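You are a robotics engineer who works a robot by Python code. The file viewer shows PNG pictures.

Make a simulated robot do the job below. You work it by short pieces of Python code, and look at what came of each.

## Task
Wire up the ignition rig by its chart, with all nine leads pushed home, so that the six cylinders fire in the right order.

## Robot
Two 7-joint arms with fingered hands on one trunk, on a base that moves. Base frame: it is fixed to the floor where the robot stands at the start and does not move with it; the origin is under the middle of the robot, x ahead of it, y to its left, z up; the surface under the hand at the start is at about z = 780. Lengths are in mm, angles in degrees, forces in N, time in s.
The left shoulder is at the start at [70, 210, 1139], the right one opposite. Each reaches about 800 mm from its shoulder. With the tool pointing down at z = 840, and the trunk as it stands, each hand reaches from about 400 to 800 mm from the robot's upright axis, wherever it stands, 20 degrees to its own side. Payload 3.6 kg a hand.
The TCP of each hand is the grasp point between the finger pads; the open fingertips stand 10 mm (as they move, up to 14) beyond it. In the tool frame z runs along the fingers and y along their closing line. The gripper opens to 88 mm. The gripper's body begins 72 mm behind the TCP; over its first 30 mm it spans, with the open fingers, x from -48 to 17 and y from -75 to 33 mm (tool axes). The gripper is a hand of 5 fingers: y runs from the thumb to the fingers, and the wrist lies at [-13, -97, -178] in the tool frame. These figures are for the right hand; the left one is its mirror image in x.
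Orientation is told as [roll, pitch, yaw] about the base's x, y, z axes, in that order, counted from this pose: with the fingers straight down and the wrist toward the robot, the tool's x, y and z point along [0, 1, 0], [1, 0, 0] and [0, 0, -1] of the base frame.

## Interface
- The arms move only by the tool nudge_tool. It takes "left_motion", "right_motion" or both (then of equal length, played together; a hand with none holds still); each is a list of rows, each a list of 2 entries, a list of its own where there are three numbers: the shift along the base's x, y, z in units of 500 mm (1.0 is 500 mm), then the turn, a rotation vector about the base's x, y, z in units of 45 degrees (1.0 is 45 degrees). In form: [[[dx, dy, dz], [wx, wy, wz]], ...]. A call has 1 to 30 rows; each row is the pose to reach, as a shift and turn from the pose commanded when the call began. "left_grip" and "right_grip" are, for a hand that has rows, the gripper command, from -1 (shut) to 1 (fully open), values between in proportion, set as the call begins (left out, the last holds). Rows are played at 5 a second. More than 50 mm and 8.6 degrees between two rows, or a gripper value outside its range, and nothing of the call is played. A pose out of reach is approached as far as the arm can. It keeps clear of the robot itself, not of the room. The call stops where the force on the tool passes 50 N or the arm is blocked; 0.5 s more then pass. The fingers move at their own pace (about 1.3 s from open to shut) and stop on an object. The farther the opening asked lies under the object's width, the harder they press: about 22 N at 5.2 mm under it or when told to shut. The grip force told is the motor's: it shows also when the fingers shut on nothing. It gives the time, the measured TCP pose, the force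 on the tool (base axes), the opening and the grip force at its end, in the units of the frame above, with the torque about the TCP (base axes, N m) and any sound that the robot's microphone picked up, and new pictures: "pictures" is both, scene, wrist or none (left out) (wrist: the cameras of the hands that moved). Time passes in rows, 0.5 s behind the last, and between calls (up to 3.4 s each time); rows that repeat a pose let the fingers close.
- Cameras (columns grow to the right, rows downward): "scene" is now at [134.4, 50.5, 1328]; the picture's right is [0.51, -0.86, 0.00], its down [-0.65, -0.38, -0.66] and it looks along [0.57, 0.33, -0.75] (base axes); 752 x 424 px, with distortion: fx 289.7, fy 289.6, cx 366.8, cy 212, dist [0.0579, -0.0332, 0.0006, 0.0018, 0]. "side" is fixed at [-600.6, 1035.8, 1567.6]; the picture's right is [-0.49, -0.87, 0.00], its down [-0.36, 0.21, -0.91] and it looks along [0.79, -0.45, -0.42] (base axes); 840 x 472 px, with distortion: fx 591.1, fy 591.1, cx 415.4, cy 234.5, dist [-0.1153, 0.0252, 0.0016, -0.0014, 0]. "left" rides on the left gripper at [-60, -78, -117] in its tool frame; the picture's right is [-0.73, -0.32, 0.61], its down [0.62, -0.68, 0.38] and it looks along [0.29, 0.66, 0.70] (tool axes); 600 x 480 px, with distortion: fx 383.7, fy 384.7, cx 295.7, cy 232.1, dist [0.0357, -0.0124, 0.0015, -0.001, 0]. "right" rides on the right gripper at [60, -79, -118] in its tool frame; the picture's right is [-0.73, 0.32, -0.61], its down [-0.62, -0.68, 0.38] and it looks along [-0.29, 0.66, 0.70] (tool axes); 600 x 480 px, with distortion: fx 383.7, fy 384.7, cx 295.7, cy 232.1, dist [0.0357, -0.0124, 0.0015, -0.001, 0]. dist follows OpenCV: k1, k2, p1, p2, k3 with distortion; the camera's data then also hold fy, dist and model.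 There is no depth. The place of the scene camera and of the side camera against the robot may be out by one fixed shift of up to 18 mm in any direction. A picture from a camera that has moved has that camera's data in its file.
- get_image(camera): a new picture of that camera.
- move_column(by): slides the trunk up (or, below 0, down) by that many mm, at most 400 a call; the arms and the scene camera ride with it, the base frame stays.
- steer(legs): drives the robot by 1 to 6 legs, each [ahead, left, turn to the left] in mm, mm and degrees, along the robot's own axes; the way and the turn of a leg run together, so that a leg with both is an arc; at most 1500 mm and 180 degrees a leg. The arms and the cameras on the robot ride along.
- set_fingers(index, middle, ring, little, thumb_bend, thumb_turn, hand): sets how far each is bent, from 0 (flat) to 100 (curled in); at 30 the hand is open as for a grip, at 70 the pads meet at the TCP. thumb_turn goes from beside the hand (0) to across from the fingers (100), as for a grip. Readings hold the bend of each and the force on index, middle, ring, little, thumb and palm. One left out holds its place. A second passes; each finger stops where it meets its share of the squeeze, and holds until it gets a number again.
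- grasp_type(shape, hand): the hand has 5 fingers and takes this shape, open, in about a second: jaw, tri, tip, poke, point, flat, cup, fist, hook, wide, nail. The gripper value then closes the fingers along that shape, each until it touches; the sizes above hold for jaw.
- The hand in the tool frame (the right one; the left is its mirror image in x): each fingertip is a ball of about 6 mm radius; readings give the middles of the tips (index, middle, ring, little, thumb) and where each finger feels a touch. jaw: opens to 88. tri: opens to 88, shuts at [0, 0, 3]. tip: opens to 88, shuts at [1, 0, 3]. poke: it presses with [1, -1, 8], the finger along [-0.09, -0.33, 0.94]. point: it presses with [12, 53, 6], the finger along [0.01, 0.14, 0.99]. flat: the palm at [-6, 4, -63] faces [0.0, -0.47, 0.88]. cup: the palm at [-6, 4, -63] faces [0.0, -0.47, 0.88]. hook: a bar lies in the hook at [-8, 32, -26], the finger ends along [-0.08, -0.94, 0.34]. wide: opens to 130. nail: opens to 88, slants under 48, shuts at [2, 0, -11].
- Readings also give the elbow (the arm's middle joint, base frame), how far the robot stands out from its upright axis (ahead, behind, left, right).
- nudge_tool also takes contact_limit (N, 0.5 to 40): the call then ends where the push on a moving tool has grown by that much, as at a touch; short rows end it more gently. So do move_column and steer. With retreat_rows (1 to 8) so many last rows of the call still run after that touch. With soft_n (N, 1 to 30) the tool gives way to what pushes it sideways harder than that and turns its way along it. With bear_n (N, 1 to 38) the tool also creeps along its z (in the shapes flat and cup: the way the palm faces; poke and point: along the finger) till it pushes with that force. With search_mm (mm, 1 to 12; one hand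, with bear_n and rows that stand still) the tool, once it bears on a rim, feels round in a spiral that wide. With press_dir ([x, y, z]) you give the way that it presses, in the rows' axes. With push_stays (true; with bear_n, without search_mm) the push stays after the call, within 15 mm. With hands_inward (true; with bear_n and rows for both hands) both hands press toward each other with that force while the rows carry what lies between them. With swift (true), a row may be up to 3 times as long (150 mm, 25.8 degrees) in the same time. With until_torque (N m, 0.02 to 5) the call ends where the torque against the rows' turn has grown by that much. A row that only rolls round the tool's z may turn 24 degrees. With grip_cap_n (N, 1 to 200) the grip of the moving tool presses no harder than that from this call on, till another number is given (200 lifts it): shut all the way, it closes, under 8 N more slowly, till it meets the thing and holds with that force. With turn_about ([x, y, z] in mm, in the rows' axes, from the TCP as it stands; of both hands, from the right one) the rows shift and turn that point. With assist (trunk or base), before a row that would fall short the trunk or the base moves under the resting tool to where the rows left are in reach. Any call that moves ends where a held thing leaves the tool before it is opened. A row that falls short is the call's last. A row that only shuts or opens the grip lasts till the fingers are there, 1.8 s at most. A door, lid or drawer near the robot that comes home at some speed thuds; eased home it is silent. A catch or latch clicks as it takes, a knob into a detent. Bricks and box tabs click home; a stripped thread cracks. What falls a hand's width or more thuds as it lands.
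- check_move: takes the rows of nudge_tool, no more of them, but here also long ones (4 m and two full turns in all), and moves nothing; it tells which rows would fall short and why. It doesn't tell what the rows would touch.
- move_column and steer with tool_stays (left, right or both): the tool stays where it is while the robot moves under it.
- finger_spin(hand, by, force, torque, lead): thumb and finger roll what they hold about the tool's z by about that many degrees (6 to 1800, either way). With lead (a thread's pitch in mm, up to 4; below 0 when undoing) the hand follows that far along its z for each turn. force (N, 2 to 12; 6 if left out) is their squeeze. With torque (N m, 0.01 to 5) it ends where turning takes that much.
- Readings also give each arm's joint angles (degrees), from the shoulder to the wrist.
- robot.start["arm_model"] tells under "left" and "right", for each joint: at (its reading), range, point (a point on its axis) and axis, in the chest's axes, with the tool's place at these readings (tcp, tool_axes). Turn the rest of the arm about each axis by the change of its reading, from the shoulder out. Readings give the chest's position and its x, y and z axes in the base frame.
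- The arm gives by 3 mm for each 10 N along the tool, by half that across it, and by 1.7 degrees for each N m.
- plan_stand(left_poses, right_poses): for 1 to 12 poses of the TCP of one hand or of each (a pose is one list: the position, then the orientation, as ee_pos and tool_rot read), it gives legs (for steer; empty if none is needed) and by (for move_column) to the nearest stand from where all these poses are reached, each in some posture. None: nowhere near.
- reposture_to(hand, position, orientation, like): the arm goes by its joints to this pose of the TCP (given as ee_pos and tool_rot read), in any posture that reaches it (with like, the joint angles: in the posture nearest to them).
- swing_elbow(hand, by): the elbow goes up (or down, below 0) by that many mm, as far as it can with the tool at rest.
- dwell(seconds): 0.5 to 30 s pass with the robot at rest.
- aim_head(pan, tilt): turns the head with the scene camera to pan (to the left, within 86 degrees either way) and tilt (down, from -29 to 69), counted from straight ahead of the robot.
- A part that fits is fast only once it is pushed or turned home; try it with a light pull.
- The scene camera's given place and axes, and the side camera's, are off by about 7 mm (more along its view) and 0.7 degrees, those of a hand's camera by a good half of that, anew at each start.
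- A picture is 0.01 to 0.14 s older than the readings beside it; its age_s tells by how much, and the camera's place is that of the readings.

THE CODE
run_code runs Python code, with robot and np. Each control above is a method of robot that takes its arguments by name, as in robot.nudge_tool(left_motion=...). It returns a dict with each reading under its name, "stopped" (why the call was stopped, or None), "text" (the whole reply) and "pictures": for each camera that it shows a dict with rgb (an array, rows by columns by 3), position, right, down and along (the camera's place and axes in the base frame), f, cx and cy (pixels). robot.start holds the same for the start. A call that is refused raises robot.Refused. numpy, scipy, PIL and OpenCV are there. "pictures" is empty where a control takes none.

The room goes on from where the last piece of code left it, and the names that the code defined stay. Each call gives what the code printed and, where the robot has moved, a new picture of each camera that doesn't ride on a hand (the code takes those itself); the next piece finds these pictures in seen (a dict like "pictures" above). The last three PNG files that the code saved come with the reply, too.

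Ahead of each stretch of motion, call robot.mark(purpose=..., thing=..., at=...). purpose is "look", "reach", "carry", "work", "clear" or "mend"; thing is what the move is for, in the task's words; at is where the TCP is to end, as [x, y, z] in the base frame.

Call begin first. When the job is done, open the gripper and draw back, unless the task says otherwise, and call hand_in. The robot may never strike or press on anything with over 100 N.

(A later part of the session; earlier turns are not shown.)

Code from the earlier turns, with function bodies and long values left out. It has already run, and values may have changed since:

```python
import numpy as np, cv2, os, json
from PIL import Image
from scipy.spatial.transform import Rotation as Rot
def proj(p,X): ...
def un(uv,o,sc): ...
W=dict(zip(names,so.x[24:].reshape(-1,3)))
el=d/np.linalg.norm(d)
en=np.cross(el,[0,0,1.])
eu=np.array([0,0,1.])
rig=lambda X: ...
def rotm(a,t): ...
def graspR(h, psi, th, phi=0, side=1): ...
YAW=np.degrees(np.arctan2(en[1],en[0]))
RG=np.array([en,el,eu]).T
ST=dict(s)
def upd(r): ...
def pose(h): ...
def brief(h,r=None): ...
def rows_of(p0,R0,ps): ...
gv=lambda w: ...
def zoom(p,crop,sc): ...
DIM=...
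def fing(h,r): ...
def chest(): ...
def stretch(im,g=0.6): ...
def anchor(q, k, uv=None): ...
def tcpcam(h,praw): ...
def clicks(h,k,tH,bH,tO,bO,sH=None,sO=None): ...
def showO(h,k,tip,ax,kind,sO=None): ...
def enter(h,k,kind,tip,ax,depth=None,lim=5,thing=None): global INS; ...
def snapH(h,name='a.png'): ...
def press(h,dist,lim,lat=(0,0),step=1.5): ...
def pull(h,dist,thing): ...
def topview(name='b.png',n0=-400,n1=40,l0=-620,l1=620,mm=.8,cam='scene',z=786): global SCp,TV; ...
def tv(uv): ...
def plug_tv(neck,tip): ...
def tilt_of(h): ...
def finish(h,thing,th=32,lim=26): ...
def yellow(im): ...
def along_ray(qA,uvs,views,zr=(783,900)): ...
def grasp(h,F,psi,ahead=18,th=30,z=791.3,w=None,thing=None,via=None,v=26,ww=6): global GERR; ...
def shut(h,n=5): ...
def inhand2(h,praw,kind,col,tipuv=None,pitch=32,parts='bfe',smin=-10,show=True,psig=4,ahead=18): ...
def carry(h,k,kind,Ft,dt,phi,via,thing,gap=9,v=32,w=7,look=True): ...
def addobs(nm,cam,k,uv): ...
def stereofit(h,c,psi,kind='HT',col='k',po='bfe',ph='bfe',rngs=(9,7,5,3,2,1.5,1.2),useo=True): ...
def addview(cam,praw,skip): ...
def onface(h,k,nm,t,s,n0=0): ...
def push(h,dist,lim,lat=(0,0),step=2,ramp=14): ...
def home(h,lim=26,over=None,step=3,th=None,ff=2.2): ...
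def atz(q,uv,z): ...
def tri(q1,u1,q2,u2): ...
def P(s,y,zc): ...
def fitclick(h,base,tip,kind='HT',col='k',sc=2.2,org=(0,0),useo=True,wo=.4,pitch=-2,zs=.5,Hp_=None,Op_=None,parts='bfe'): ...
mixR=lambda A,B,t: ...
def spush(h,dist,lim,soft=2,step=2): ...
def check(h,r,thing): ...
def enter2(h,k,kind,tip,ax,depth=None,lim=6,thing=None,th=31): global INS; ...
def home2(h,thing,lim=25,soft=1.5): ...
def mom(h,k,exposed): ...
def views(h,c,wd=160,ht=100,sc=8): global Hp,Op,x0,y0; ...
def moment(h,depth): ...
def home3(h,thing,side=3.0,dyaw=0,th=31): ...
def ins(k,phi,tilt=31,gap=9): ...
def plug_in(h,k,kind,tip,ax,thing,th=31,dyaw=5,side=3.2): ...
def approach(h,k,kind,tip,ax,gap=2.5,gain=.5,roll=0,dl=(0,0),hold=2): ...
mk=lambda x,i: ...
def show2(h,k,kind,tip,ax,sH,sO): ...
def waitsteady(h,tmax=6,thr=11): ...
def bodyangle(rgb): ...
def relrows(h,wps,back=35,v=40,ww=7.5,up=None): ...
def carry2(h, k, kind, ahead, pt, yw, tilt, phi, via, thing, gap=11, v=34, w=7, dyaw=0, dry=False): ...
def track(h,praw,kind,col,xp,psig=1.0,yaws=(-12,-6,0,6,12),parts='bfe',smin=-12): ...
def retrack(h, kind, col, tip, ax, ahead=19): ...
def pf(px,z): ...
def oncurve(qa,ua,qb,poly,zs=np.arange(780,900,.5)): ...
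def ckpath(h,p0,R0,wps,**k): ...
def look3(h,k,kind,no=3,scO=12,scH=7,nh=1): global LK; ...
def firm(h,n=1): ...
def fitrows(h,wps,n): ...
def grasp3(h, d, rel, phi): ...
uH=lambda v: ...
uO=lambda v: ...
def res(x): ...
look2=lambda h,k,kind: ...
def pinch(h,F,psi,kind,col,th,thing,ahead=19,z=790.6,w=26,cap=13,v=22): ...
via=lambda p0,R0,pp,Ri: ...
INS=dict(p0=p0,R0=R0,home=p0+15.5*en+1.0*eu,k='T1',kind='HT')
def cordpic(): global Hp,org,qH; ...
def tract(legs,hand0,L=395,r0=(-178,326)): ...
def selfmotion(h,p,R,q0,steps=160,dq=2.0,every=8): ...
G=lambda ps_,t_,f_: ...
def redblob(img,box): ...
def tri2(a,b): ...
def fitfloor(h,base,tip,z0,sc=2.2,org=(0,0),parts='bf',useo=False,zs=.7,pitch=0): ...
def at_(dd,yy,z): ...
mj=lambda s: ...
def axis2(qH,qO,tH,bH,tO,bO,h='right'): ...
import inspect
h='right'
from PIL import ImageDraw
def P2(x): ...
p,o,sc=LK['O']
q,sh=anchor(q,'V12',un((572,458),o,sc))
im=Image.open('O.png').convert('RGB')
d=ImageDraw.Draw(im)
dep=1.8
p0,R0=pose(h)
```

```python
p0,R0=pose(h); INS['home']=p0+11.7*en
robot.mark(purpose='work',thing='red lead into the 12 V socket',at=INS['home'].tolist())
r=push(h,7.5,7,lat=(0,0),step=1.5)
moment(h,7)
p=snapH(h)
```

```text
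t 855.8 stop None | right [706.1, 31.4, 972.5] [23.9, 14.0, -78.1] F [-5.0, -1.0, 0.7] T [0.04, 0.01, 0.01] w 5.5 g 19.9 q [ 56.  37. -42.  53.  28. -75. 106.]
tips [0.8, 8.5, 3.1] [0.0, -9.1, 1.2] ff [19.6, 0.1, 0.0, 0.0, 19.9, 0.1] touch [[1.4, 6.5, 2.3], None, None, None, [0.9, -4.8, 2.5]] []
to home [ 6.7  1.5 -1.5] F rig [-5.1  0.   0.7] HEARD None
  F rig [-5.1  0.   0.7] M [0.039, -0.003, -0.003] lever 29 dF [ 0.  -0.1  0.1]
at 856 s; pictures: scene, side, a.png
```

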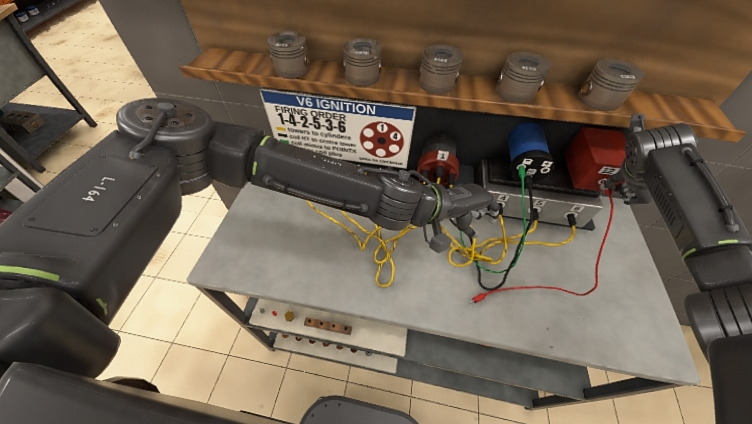

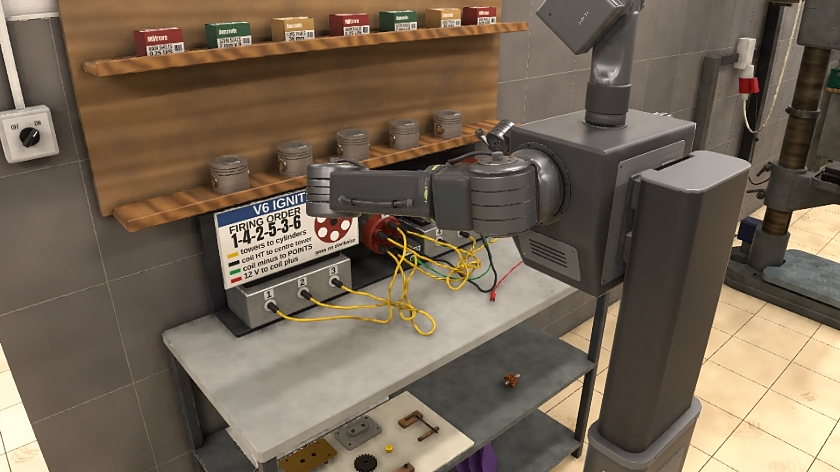

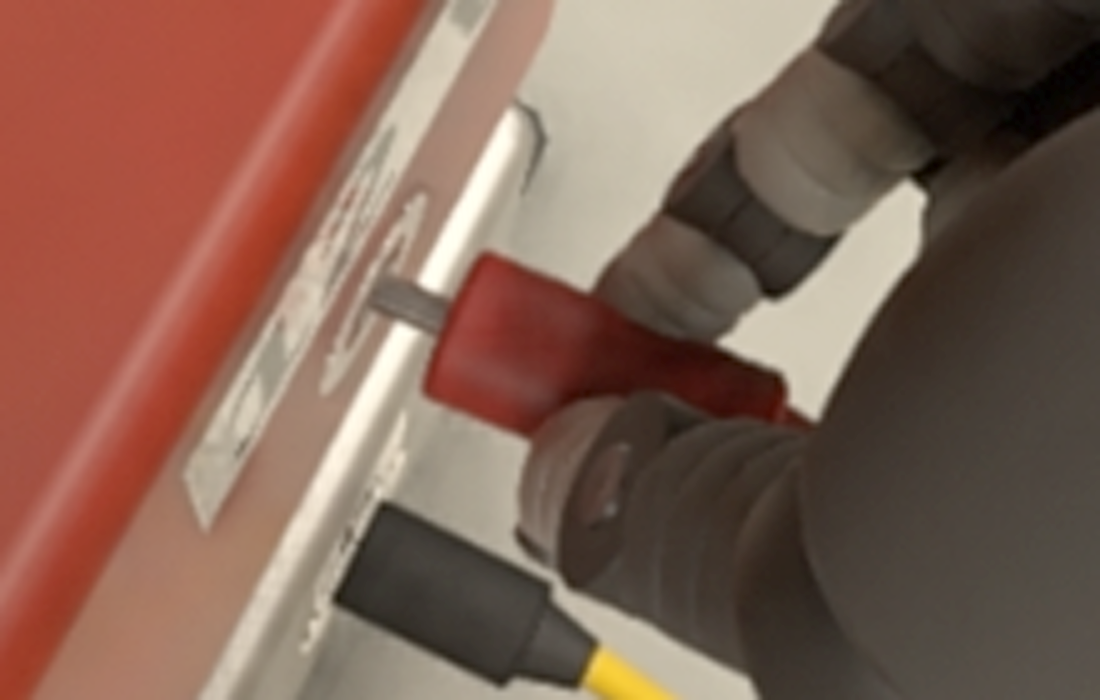

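```python
p0,R0=pose(h); INS['home']=p0+6.5*en
robot.mark(purpose='work',thing='red lead home in the 12 V socket',at=INS['home'].tolist())
r=home3(h,'red lead at the 12 V socket',dyaw=0,side=1.0,th=30)
```

```text
F rig [-5.1  0.   0.7] M [0.04, 0.004, 0.005] lever 29 dF [ 0.   0.2 -0.1]
t 857.1 stop None | right [709.0, 31.7, 973.0] [29.0, 13.7, -78.6] F [-17.4, -1.6, -1.0] T [0.02, 0.09, -0.03] w 5.4 g 19.8 q [ 54.  38. -41.  56.  26. -72. 111.]
tips [0.8, 8.5, 3.1] [-3.0, -8.5, 0.4] ff [18.4, 0.0, 0.1, 0.0, 20.5, 0.0] touch [[1.1, 7.2, 3.1], None, None, None, [-2.5, -5.1, 0.1]] []
to home 3.6
  F rig [-17.4   1.9  -1. ] M [0.031, -0.011, -0.101] lever 27 dF [ 0.  -3.7  0.4]
t 858.9 stop stopped in row 5 (right hand): the force on the tool changed by as much as was asked; the commanded pose now lies on the row's line, as far along as the tool got | right [717.3, 33.7, 976.9] [28.9, 13.7, -78.9] F [-8.4, -2.7, 1.1] T [-0.02, 0.07, -0.1] w 3.2 g 20.2 q [ 56.  37. -41.  54.  25. -72. 111.]
tips [1.1, 5.7, 2.6] [-8.7, -5.9, 0.2] ff [18.8, 0.1, 0.0, 0.1, 17.5, 0.1] touch [[-2.2, 4.9, 7.5], None, None, None, [-8.8, -4.0, 1.4]] []
to home [-4.9 -0.  -4.4] F rig [-8.8 -1.   1.1] HEARD None
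  F rig [-8.8 -1.   1.1] M [0.001, 0.028, -0.087] lever 21 dF [ 0.  -4.1 -1.3]
at 859 s; pictures: scene, side, a.png
```

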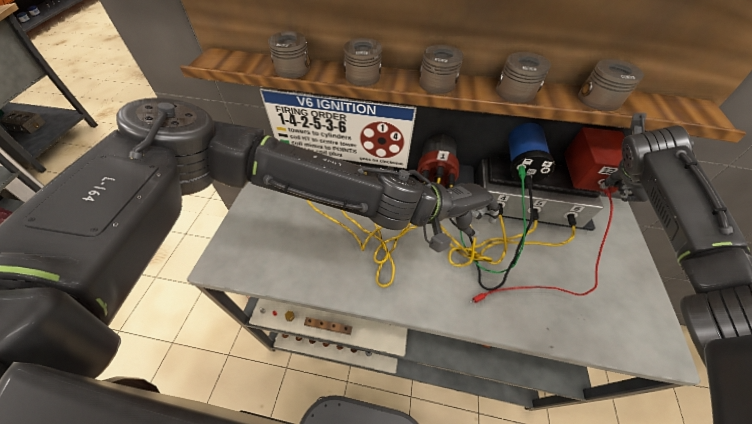

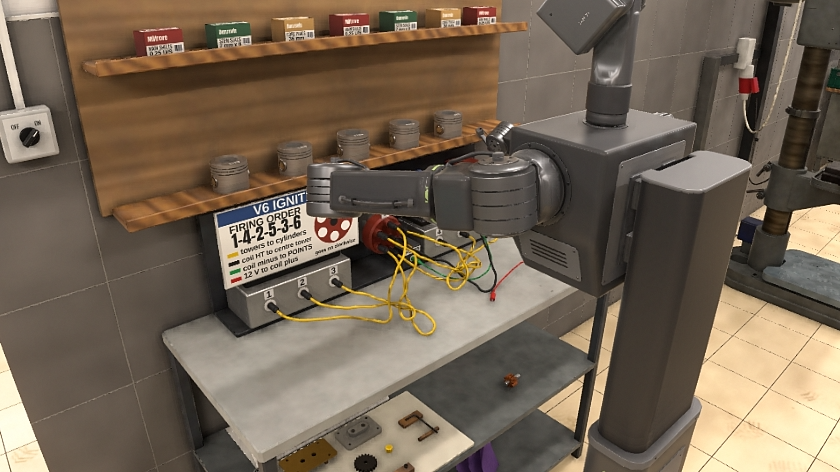

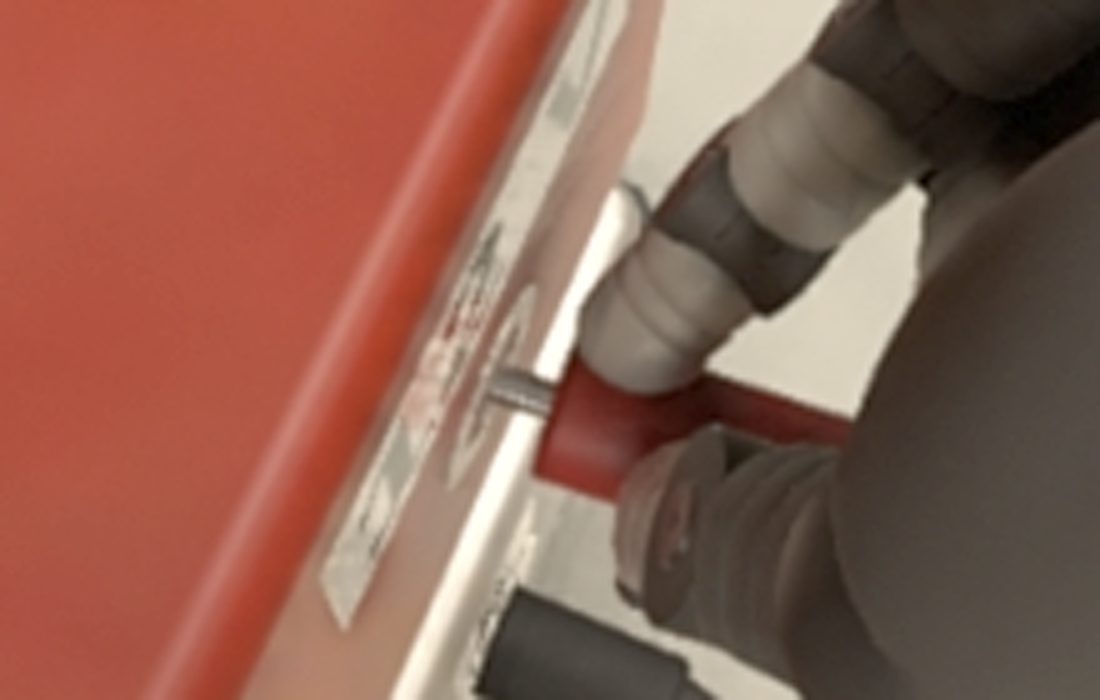

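```python
Hp,Op=look3(h,'V12','LV',no=4,nh=4,scO=12,scH=7)
def overl(k,uvH,uvO,dep,ax=None,kind='LV'):
    ax=en if ax is None else ax; D=DIM[kind]
    p0,R0=pose(h); oh='left' if h=='right' else 'right'
    for nm,hh,uv in (('H',h,uvH),('O',oh,uvO)):
        p,o,sc=LK[nm]; q=tcpcam(hh,p); sh=np.zeros(3)
        if uv is not None: q,sh=anchor(q,k,un(uv,o,sc))
        im=Image.fromarray(stretch(zoom(p,(o[0],o[1],o[0]+(190 if nm=='H' else 110),o[1]+(130 if nm=='H' else 70)),sc),.7)); d=ImageDraw.Draw(im)
        P2=lambda x:tuple((proj(q,x)[0]-np.array(o)+.5)*sc)
        a1=np.cross(eu,ax); a1/=np.linalg.norm(a1); a2=np.cross(ax,a1)
        for s,rr in ((0,D['rp']),(D['lp']-dep,D['rb']),(D['lp']-dep+D['lb'],D['rb']),(D['lp']-dep+D['lb']+10,D['r2'])):
            d.line([P2(W[k]-s*ax+rr*(np.cos(a)*a1+np.sin(a)*a2)) for a in np.linspace(0,2*np.pi,40)],fill=(0,255,0),width=2)
        d.line([P2(W[k]),P2(W[k]-60*ax)],fill=(0,255,255),width=1)
        for t in (ST[h+'_fingertips'][0],ST[h+'_fingertips'][4]):
            c=p0+(sh if nm=='H' else 0)+R0@np.array(t); u=P2(c); rr=6*383.7/np.linalg.norm(c-q['position'])*sc
            d.ellipse([u[0]-rr,u[1]-rr,u[0]+rr,u[1]+rr],outline=(255,255,0),width=2)
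            if nm=='H': print('tip rel socket',RG.T@(c-W[k]))
        print(nm,'shift',RG.T@sh); im.save(nm+'.png')
overl('V12',None,None,8)
```

```text
tip rel socket [-9.7 -7.8  6. ]
tip rel socket [-19.3   4.2   6.2]
H shift [0. 0. 0.]
O shift [0. 0. 0.]
at 859 s; pictures: H.png, O.png
```

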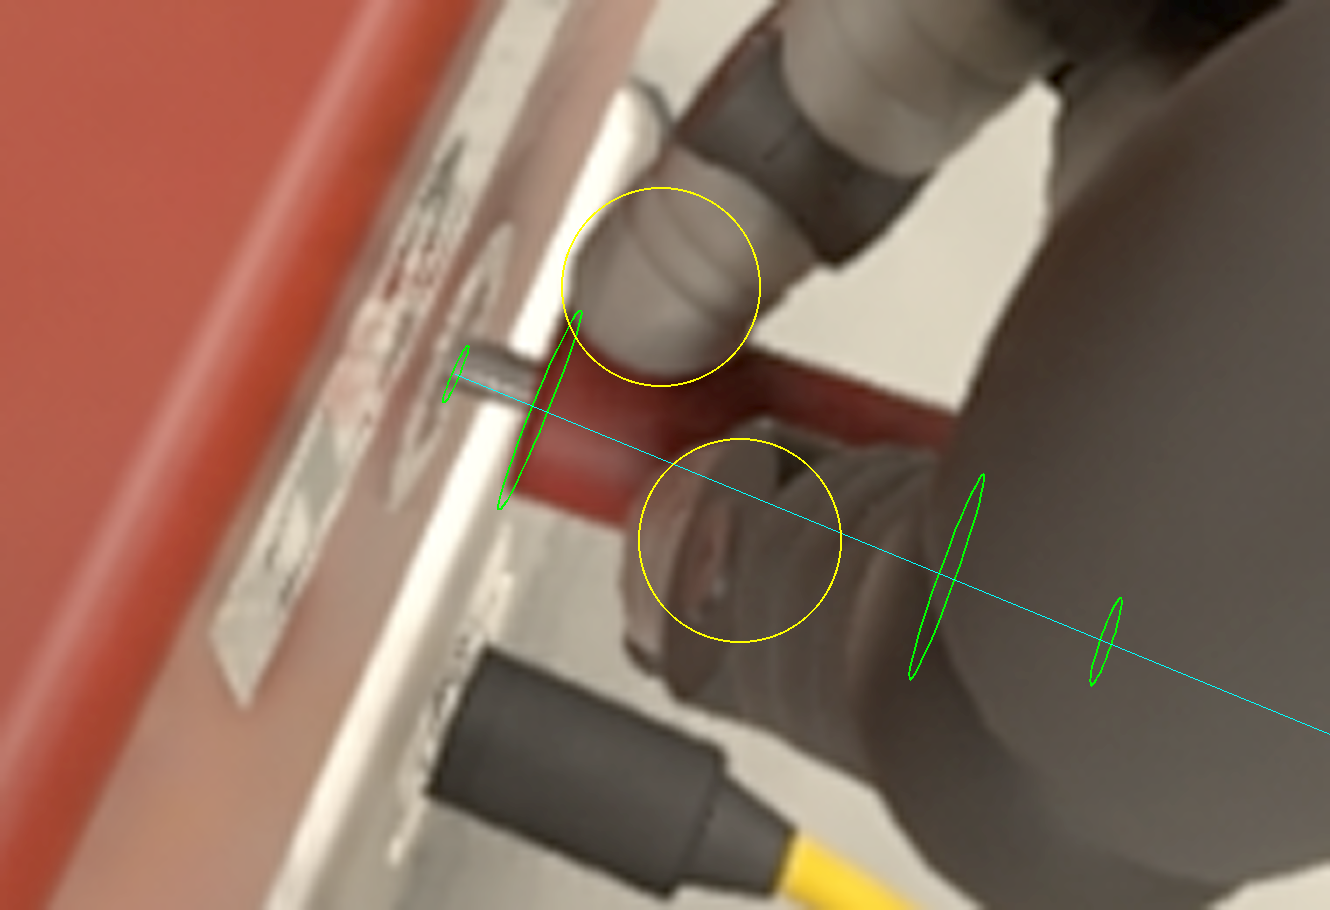

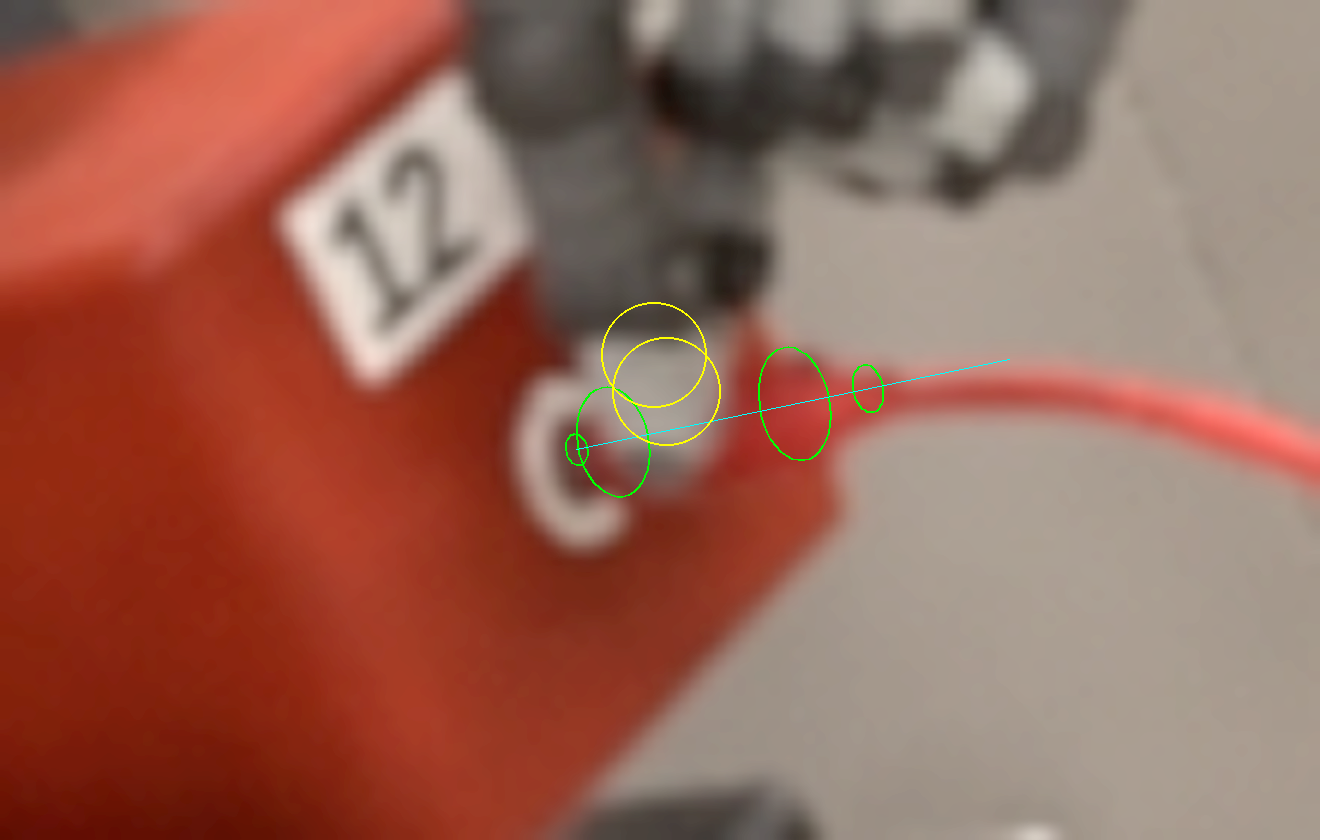

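```python
fs=[k for k,v in list(globals().items()) if inspect.isfunction(v)]
print(fs)
```

```text
['save', 'grab', 'least_squares', 'camR', 'Kd', 'corr', 'proj', 'ray', 'onz', 'onx', 'tri', 'un', 'addo', 'res', 'ortho', 'top', 'rig', 'rpy2R', 'R2rpy', 'rotm', 'fk', 'ik', 'P', 'Rz', 'graspR', 'best', 'best2', 'unrig', 'upd', 'pose', 'brief', 'path', 'rows_of', 'mkrows', 'chk', 'go', 'chestpose', 'sim', 'plugc', 'sockp', 'leg_to', 'where', 'cp', 'ringfit', 'inview', 'findsock', 'bundle', 'gv', 'draw_tips', 'zoom', 'map_coordinates', 'gaussian_filter', 'outline', 'edges', 'dirv', 'fitplug', 'overlay', 'mk', 'still', 'fing', 'toolcam', 'tooldir', 'inhand', 'insR', 'inspose', 'rel', 'hgrab', 'ringfit2', 'sock_seen', 'aligned', '_ls', 'gn', 'bundle2', 'camat', 'chest', 'obspose', 'stretch', 'anchor', 'tcpcam', 'correct', 'stereo', 'release_to', 'hover', 'outline2', 'edges2', 'fitmv', 'tablefit', 'grasp', 'inhand2', 'okpath', 'settle', 'look2', 'clicks', 'showO', 'approach', 'enter', 'home', 'snapH', 'press', 'pull', 'topview', 'tv', 'plug_tv', 'tilt_of', 'finish', 'yellow', 'along_ray', 'shut', 'carry', 'addobs', 'plug_in', 'stereofit', 'addview', 'f', 'onface', 'push', 'check', 'atz', 'uH', 'uO', 'fitclick', 'mixR', 'spush', 'enter2', 'home2', 'mom', 'views', 'pf', 'moment', 'home3', 'ins', 'G', 'via', 'show2', 'waitsteady', 'bodyangle', 'relrows', 'carry2', 'track', 'retrack', 'oncurve', 'ckpath', 'look3', 'look2_old', 'firm', 'fitrows', 'grasp3', 'pinch', 'cordpic', 'tract', 'selfmotion', 'redblob', 'tri2', 'fitfloor', 'at_', 'mj', 'axis2', 'P2', 'overl']
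at 859 s; pictures: none, as the robot has not moved
```

```python
p0,R0=pose(h); m=np.array([.5,0,2.6]); R1=graspR(h,YAW,30,12)
c=W['V12']-23*en-0.5*eu; p1=c-R1@m
print(RG.T@(p1-p0), np.degrees(np.linalg.norm(Rot.from_matrix(R1@R0.T).as_rotvec())))
robot.mark(purpose='mend',thing='red plug at the 12 V socket: grip anew',at=p1.tolist())
ps=[(p0-1.5*en,R0),(p0-2*en,R0)]+[(p0-2*en+f*(p1-p0+2*en),mixR(R0,R1,f)) for f in (.3,.65,1,1)]
r=upd(robot.nudge_tool(right_motion=rows_of(p0,R0,ps),right_grip=gv(19))); brief(h); fing(h,r)
Hp,Op=look3(h,'V12','LV',no=4,nh=3,scO=12,scH=7); overl('V12',None,None,8)
```

```text
[-12.9   2.3  -7.6] 2.0203511180613236
t 860.6 stop None | right [706.8, 34.8, 965.2] [30.0, 12.0, -78.4] F [0.1, -0.6, 0.7] T [-0.01, -0.01, 0.01] w 19.0 g 0.1 q [ 51.  39. -41.  60.  23. -72. 114.]
tips [-0.3, 15.2, 2.8] [-1.0, -16.1, 3.5] ff [0.0, 0.0, 0.1, 0.0, 0.1, 0.1] touch None []
tip rel socket [-20.8 -13.8  -8.3]
tip rel socket [-21.1  17.   -2.7]
H shift [0. 0. 0.]
O shift [0. 0. 0.]
at 861 s; pictures: scene, side, H.png, O.png
```

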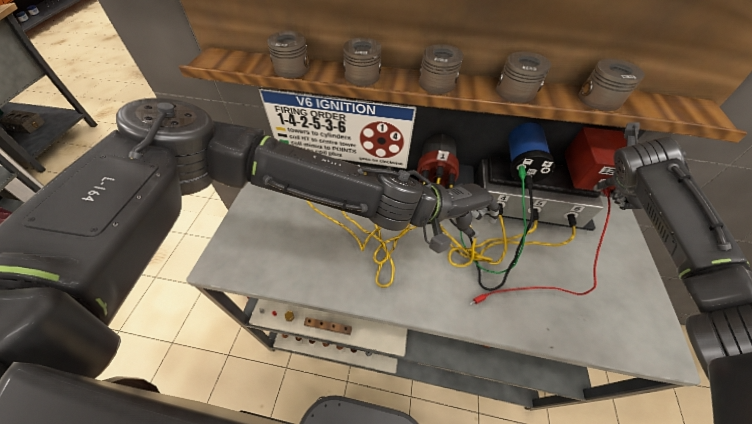

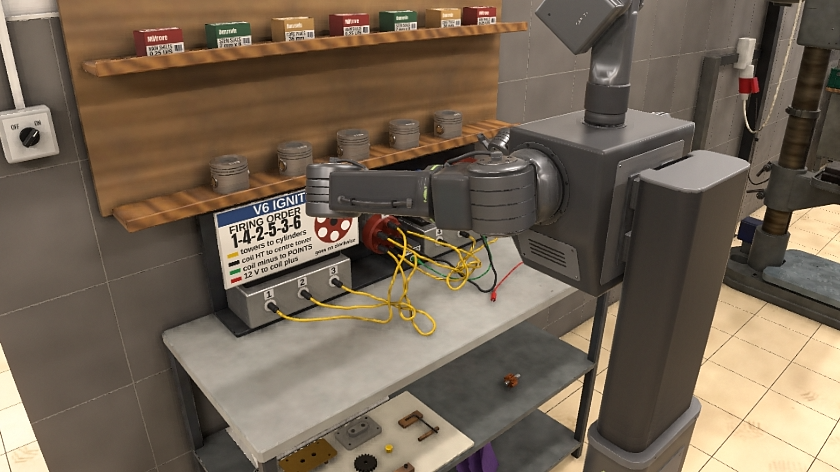

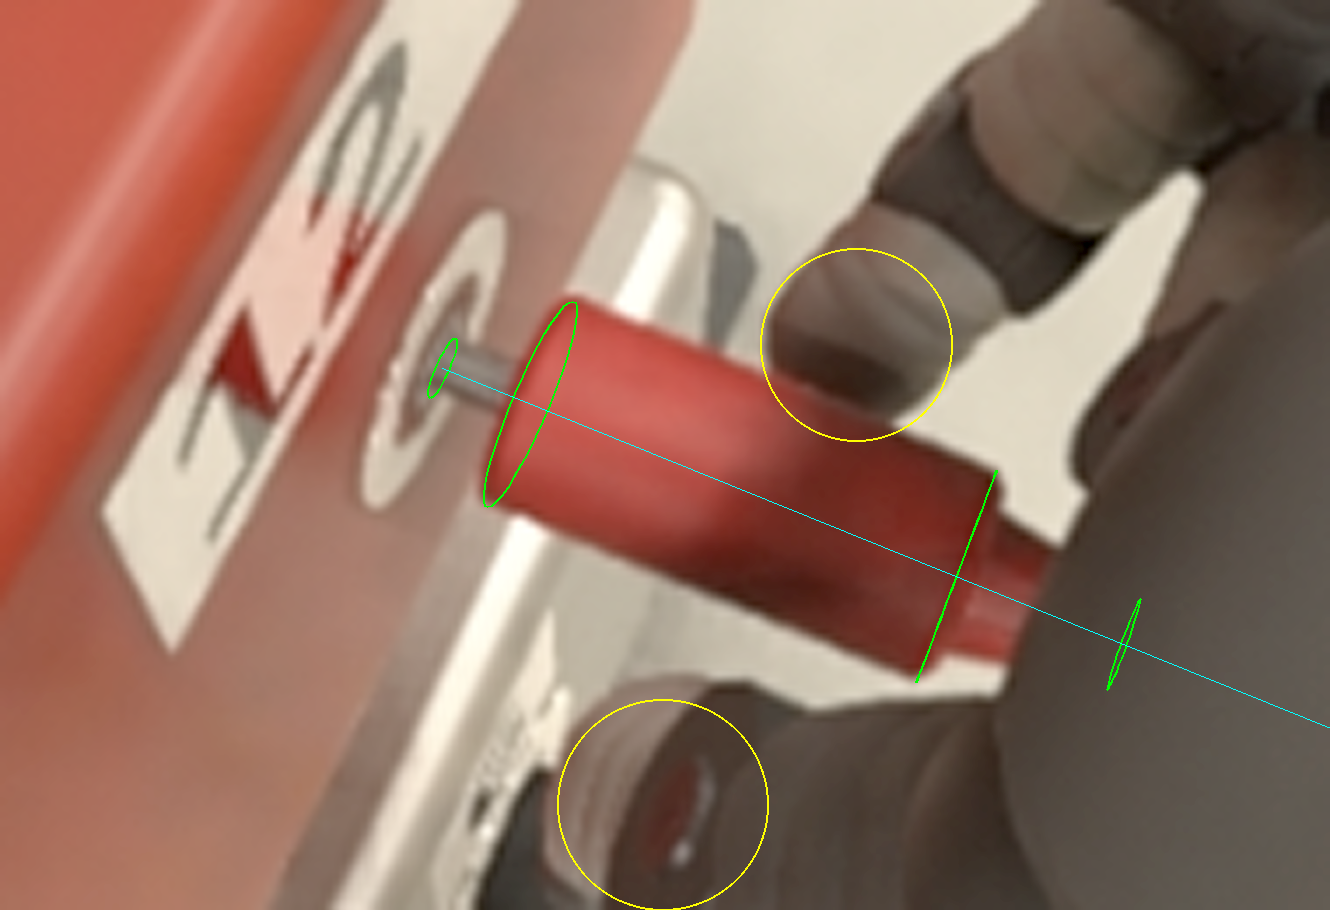

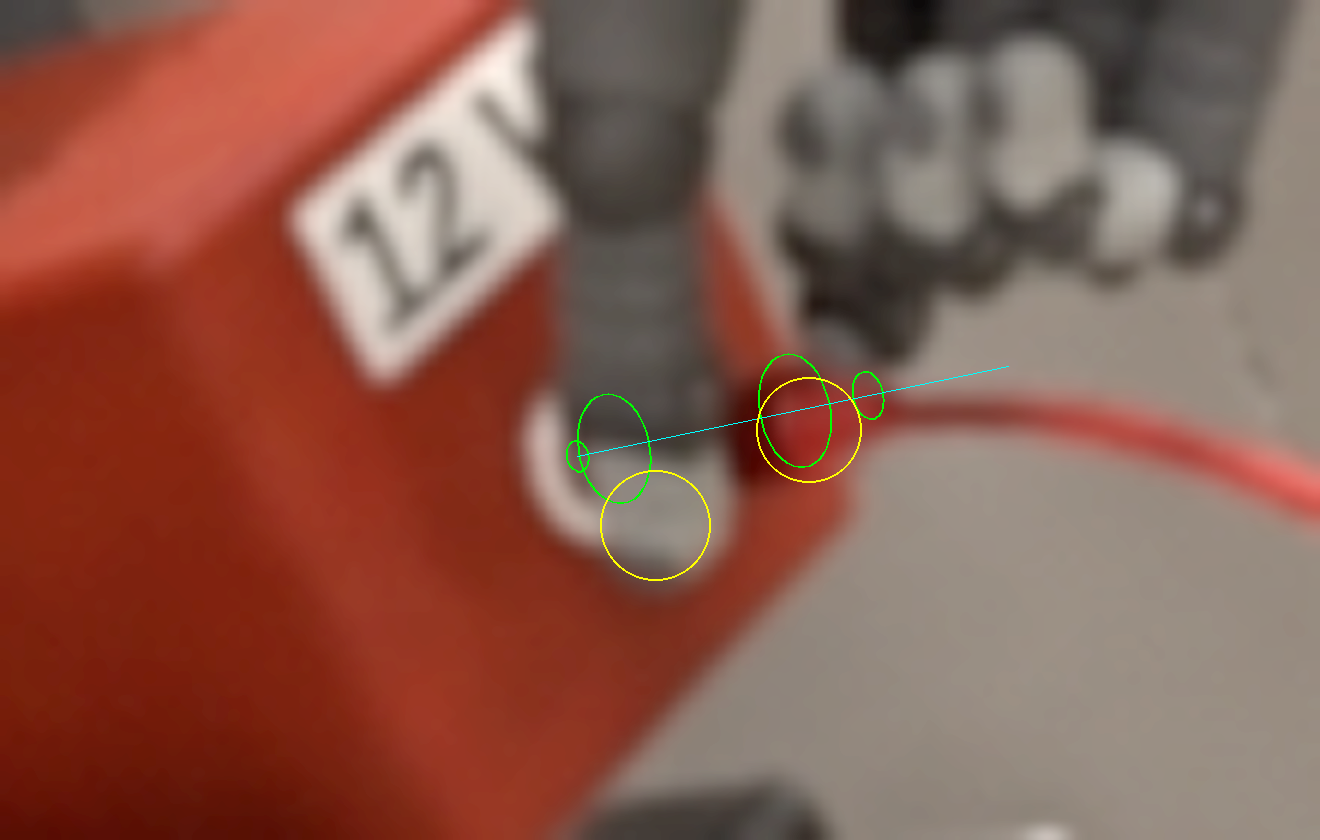

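```python
p0,R0=pose(h); d=RG@np.array([-2.5,-1.7,4.0])
robot.mark(purpose='reach',thing='red plug at the 12 V socket',at=(p0+d).tolist())
r=upd(robot.nudge_tool(right_motion=rows_of(p0,R0,[(p0+d*.7,R0),(p0+d,R0),(p0+d,R0)]))); 
p0,R0=pose(h); mid=(np.array(ST['right_fingertips'][0])+np.array(ST['right_fingertips'][4]))/2
e=RG.T@(p0+R0@mid-W['V12']); print('mid',e)
fix=np.array([0,-e[1],-1.5-e[2]])*.7
if np.linalg.norm(fix)<2.0:
    r=upd(robot.nudge_tool(right_motion=rows_of(p0,R0,[(p0+RG@fix,R0)]*3),right_grip=-1,grip_cap_n=200)); brief(h); fing(h,r)
Hp,Op=look3(h,'V12','LV',no=4,nh=3,scO=12,scH=7); overl('V12',None,None,8); moment(h,8)
```

```text
mid [-23.8  -0.4  -0.1]
t 862.6 stop None | right [704.4, 32.8, 971.0] [30.0, 12.0, -78.4] F [0.0, -1.0, 1.5] T [0.01, 0.0, -0.03] w 7.6 g 14.4 q [ 51.  40. -41.  62.  24. -73. 114.]
tips [0.6, 9.3, 2.7] [-0.4, -8.8, 2.1] ff [16.9, 0.0, 0.0, 0.0, 18.1, 0.0] touch [[-0.3, 6.3, 4.3], None, None, None, [0.5, -5.5, 3.4]] []
tip rel socket [-22.8  -9.6  -0.7]
tip rel socket [-24.    8.1   3. ]
H shift [0. 0. 0.]
O shift [0. 0. 0.]
  F rig [-0.2 -1.   1.5] M [0.013, 0.045, 0.001] lever 31 dF [ 0.   0.  -1.4]
at 863 s; pictures: scene, side, H.png, O.png
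```

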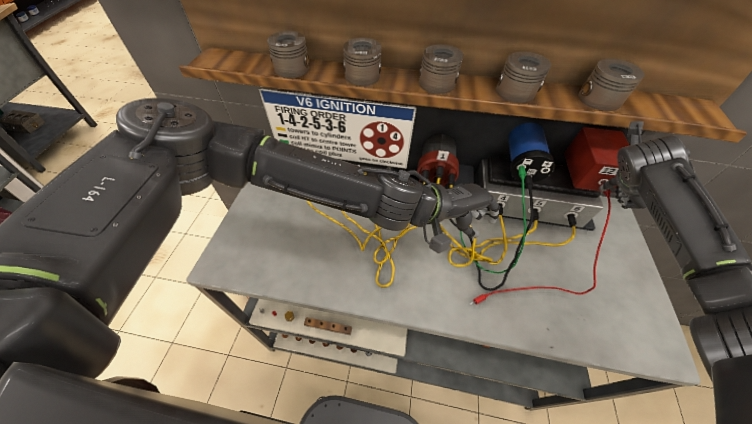

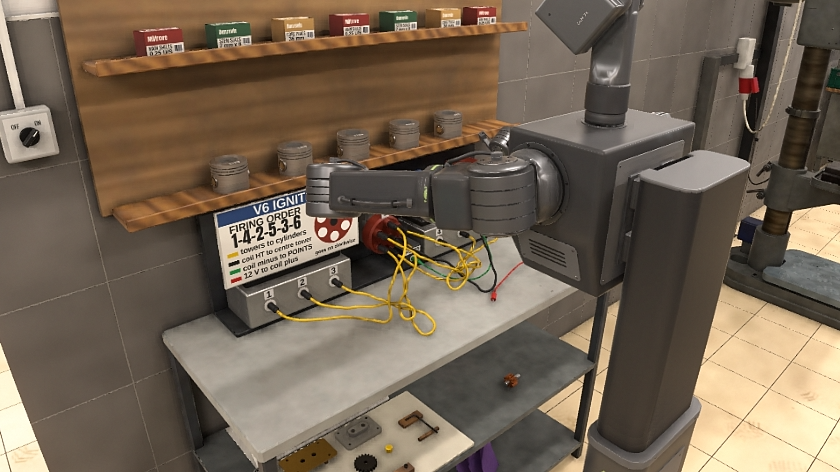

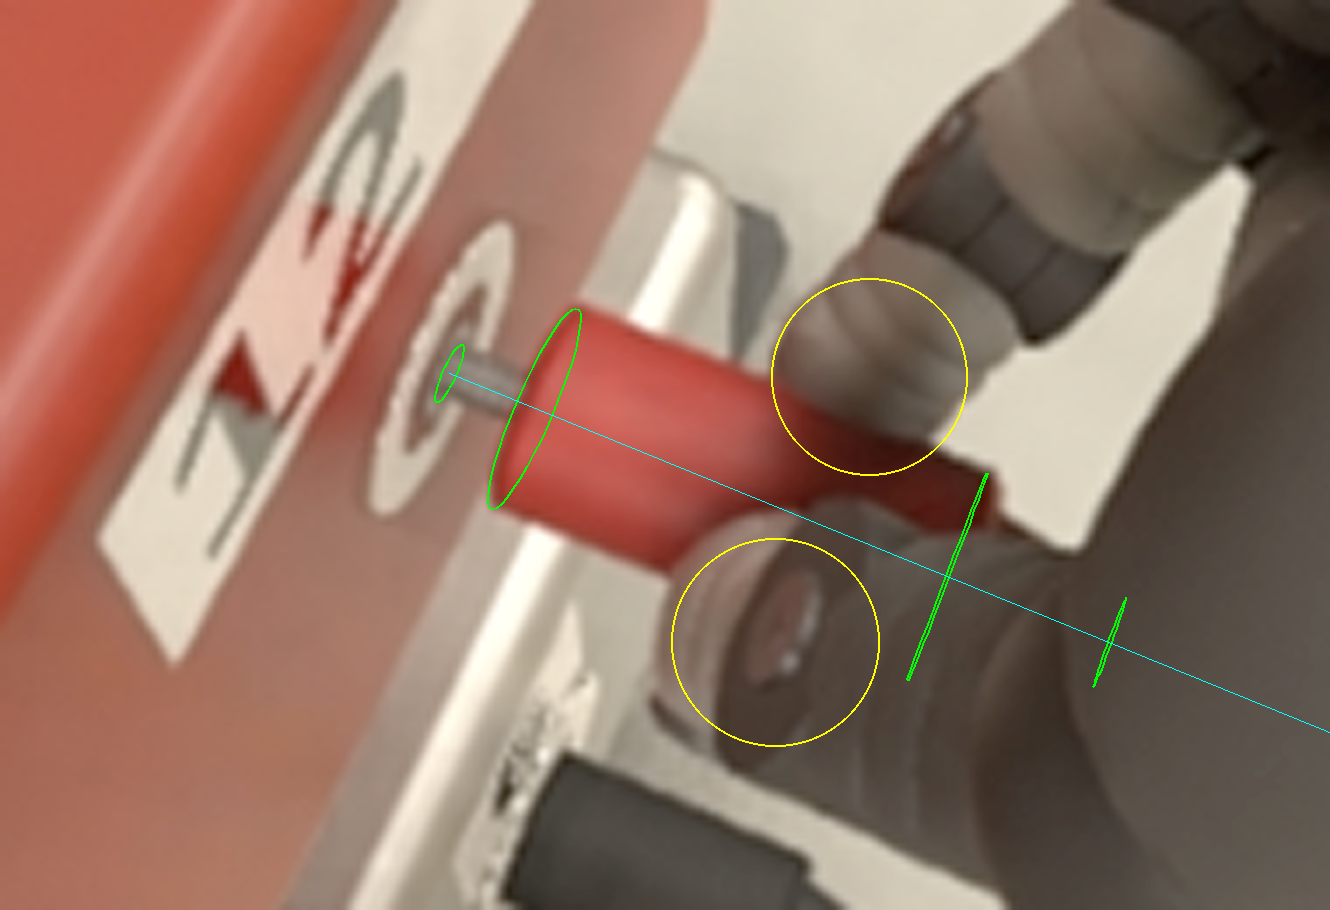

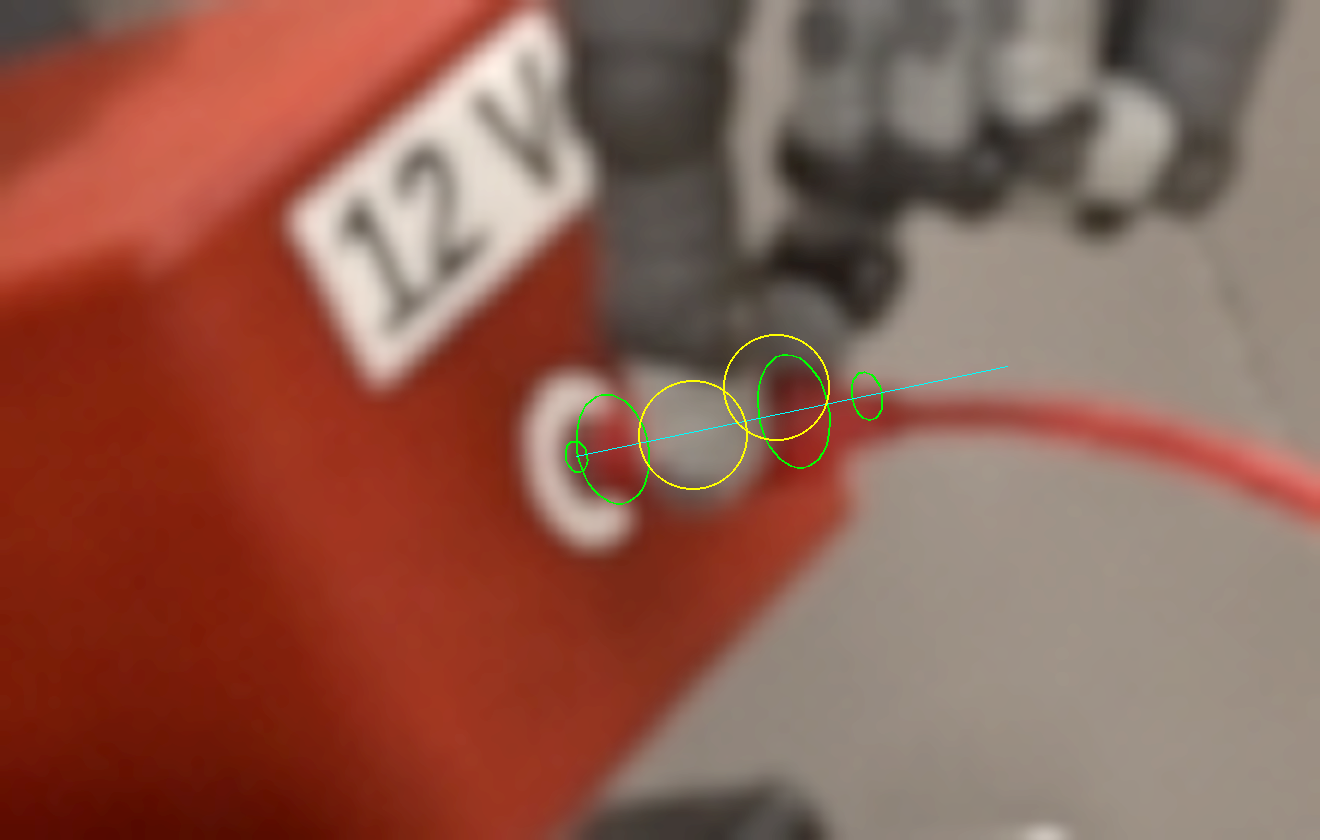

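```python
p0,R0=pose(h); INS['home']=p0+5.5*en-1.0*eu+0.7*el
robot.mark(purpose='work',thing='red lead home in the 12 V socket',at=INS['home'].tolist())
def press3(h,dist,l,z,dyaw,lim,ramp=8,step=2.2):
    p0,R0=pose(h); m=np.array([0,0,2.6]); yv=R0[:,1]-(R0[:,1]@en)*en; yv/=np.linalg.norm(yv); ps=[]
    for t in np.linspace(0,dist,int(np.ceil(dist/step))+1)[1:]:
        f=min(1,t/ramp); R=rotm(np.cross(en,yv),np.radians(dyaw*f))@R0
        ps.append((p0+R0@m-R@m+t*en+(l*el+z*eu)*f,R))
    r=upd(robot.nudge_tool(**{h+'_motion':rows_of(p0,R0,ps)},contact_limit=lim)); brief(h); fing(h,r)
    print('to home',RG.T@(INS['home']-pose(h)[0]),'HEARD',r.get('heard')); moment(h,13.5-(INS['home']-pose(h)[0])@en); return r
r=press3(h,9,2.6,-3.0,3,20)
r=check(h,r,'red lead at the 12 V socket')
```

```text
t 864.2 stop None | right [708.3, 33.5, 971.7] [29.2, 12.1, -81.7] F [-12.1, -4.4, 7.6] T [0.01, 0.02, -0.06] w 7.0 g 22.1 q [ 54.  37. -42.  56.  22. -74. 116.]
tips [0.6, 9.3, 2.7] [-1.9, -7.9, 2.3] ff [20.9, 0.0, 0.1, 0.0, 21.1, 0.0] touch [[0.8, 7.5, 4.2], None, None, None, [-1.2, -4.9, 2.5]] []
to home [ 1.5  0.8 -1.7] HEARD None
  F rig [-12.7  -1.9   7.6] M [0.013, 0.158, -0.027] lever 27 dF [ 0.  -1.  -5.8]
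at 864 s; pictures: scene, side, a.png
```

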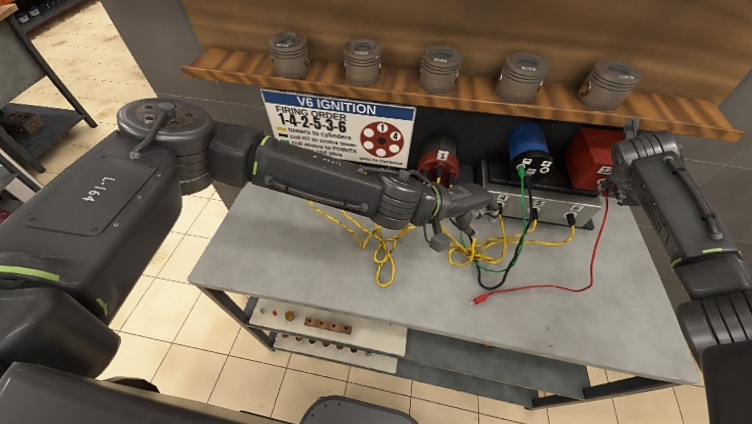

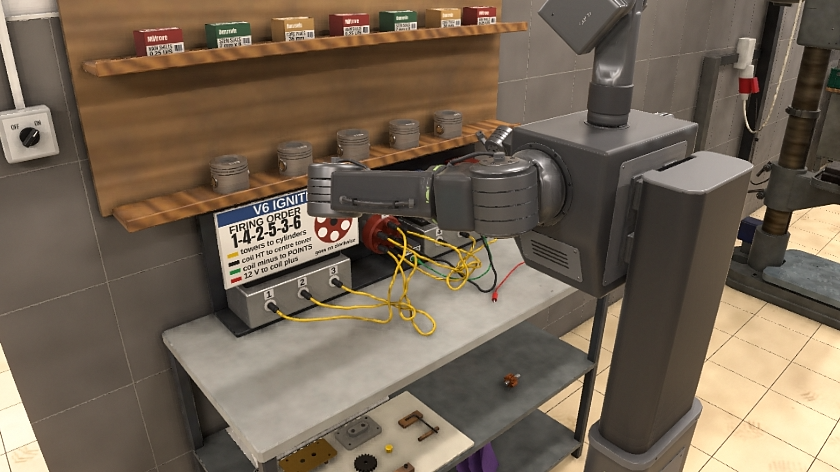

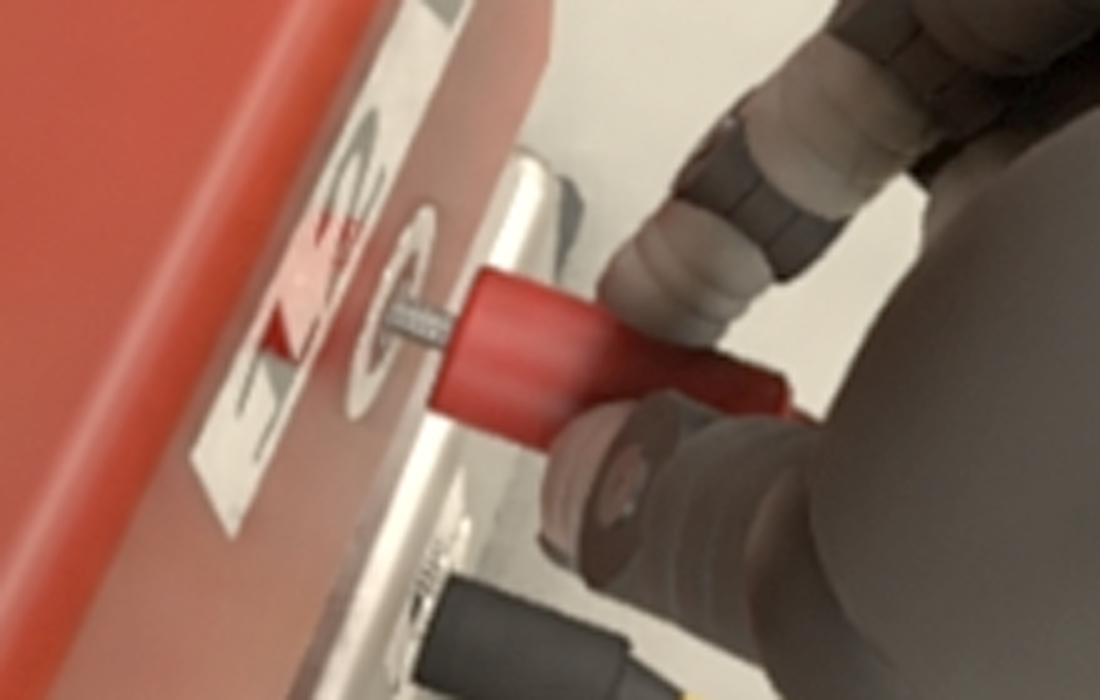

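```python
r=press3(h,4.5,0.9,2.8,0,12,ramp=1.5,step=1.5)
r=check(h,r,'red lead at the 12 V socket')
```

```text
t 865.6 stop None | right [710.5, 34.4, 974.8] [29.2, 11.9, -82.0] F [-15.3, -5.7, 5.8] T [-0.03, 0.04, -0.1] w 7.0 g 22.3 q [ 55.  36. -42.  55.  22. -74. 115.]
tips [0.6, 9.3, 2.7] [-4.6, -7.7, 0.8] ff [21.4, 0.1, 0.0, 0.1, 19.8, 0.0] touch [[0.8, 6.4, 3.9], None, None, None, [-6.4, -4.0, 2.3]] []
to home [-0.8  0.4 -4.8] HEARD None
  F rig [-16.1  -2.5   5.8] M [-0.006, 0.063, -0.05] lever 26 dF [ 0.  -1.9 -2.4]
at 866 s; pictures: scene, side, a.png
```

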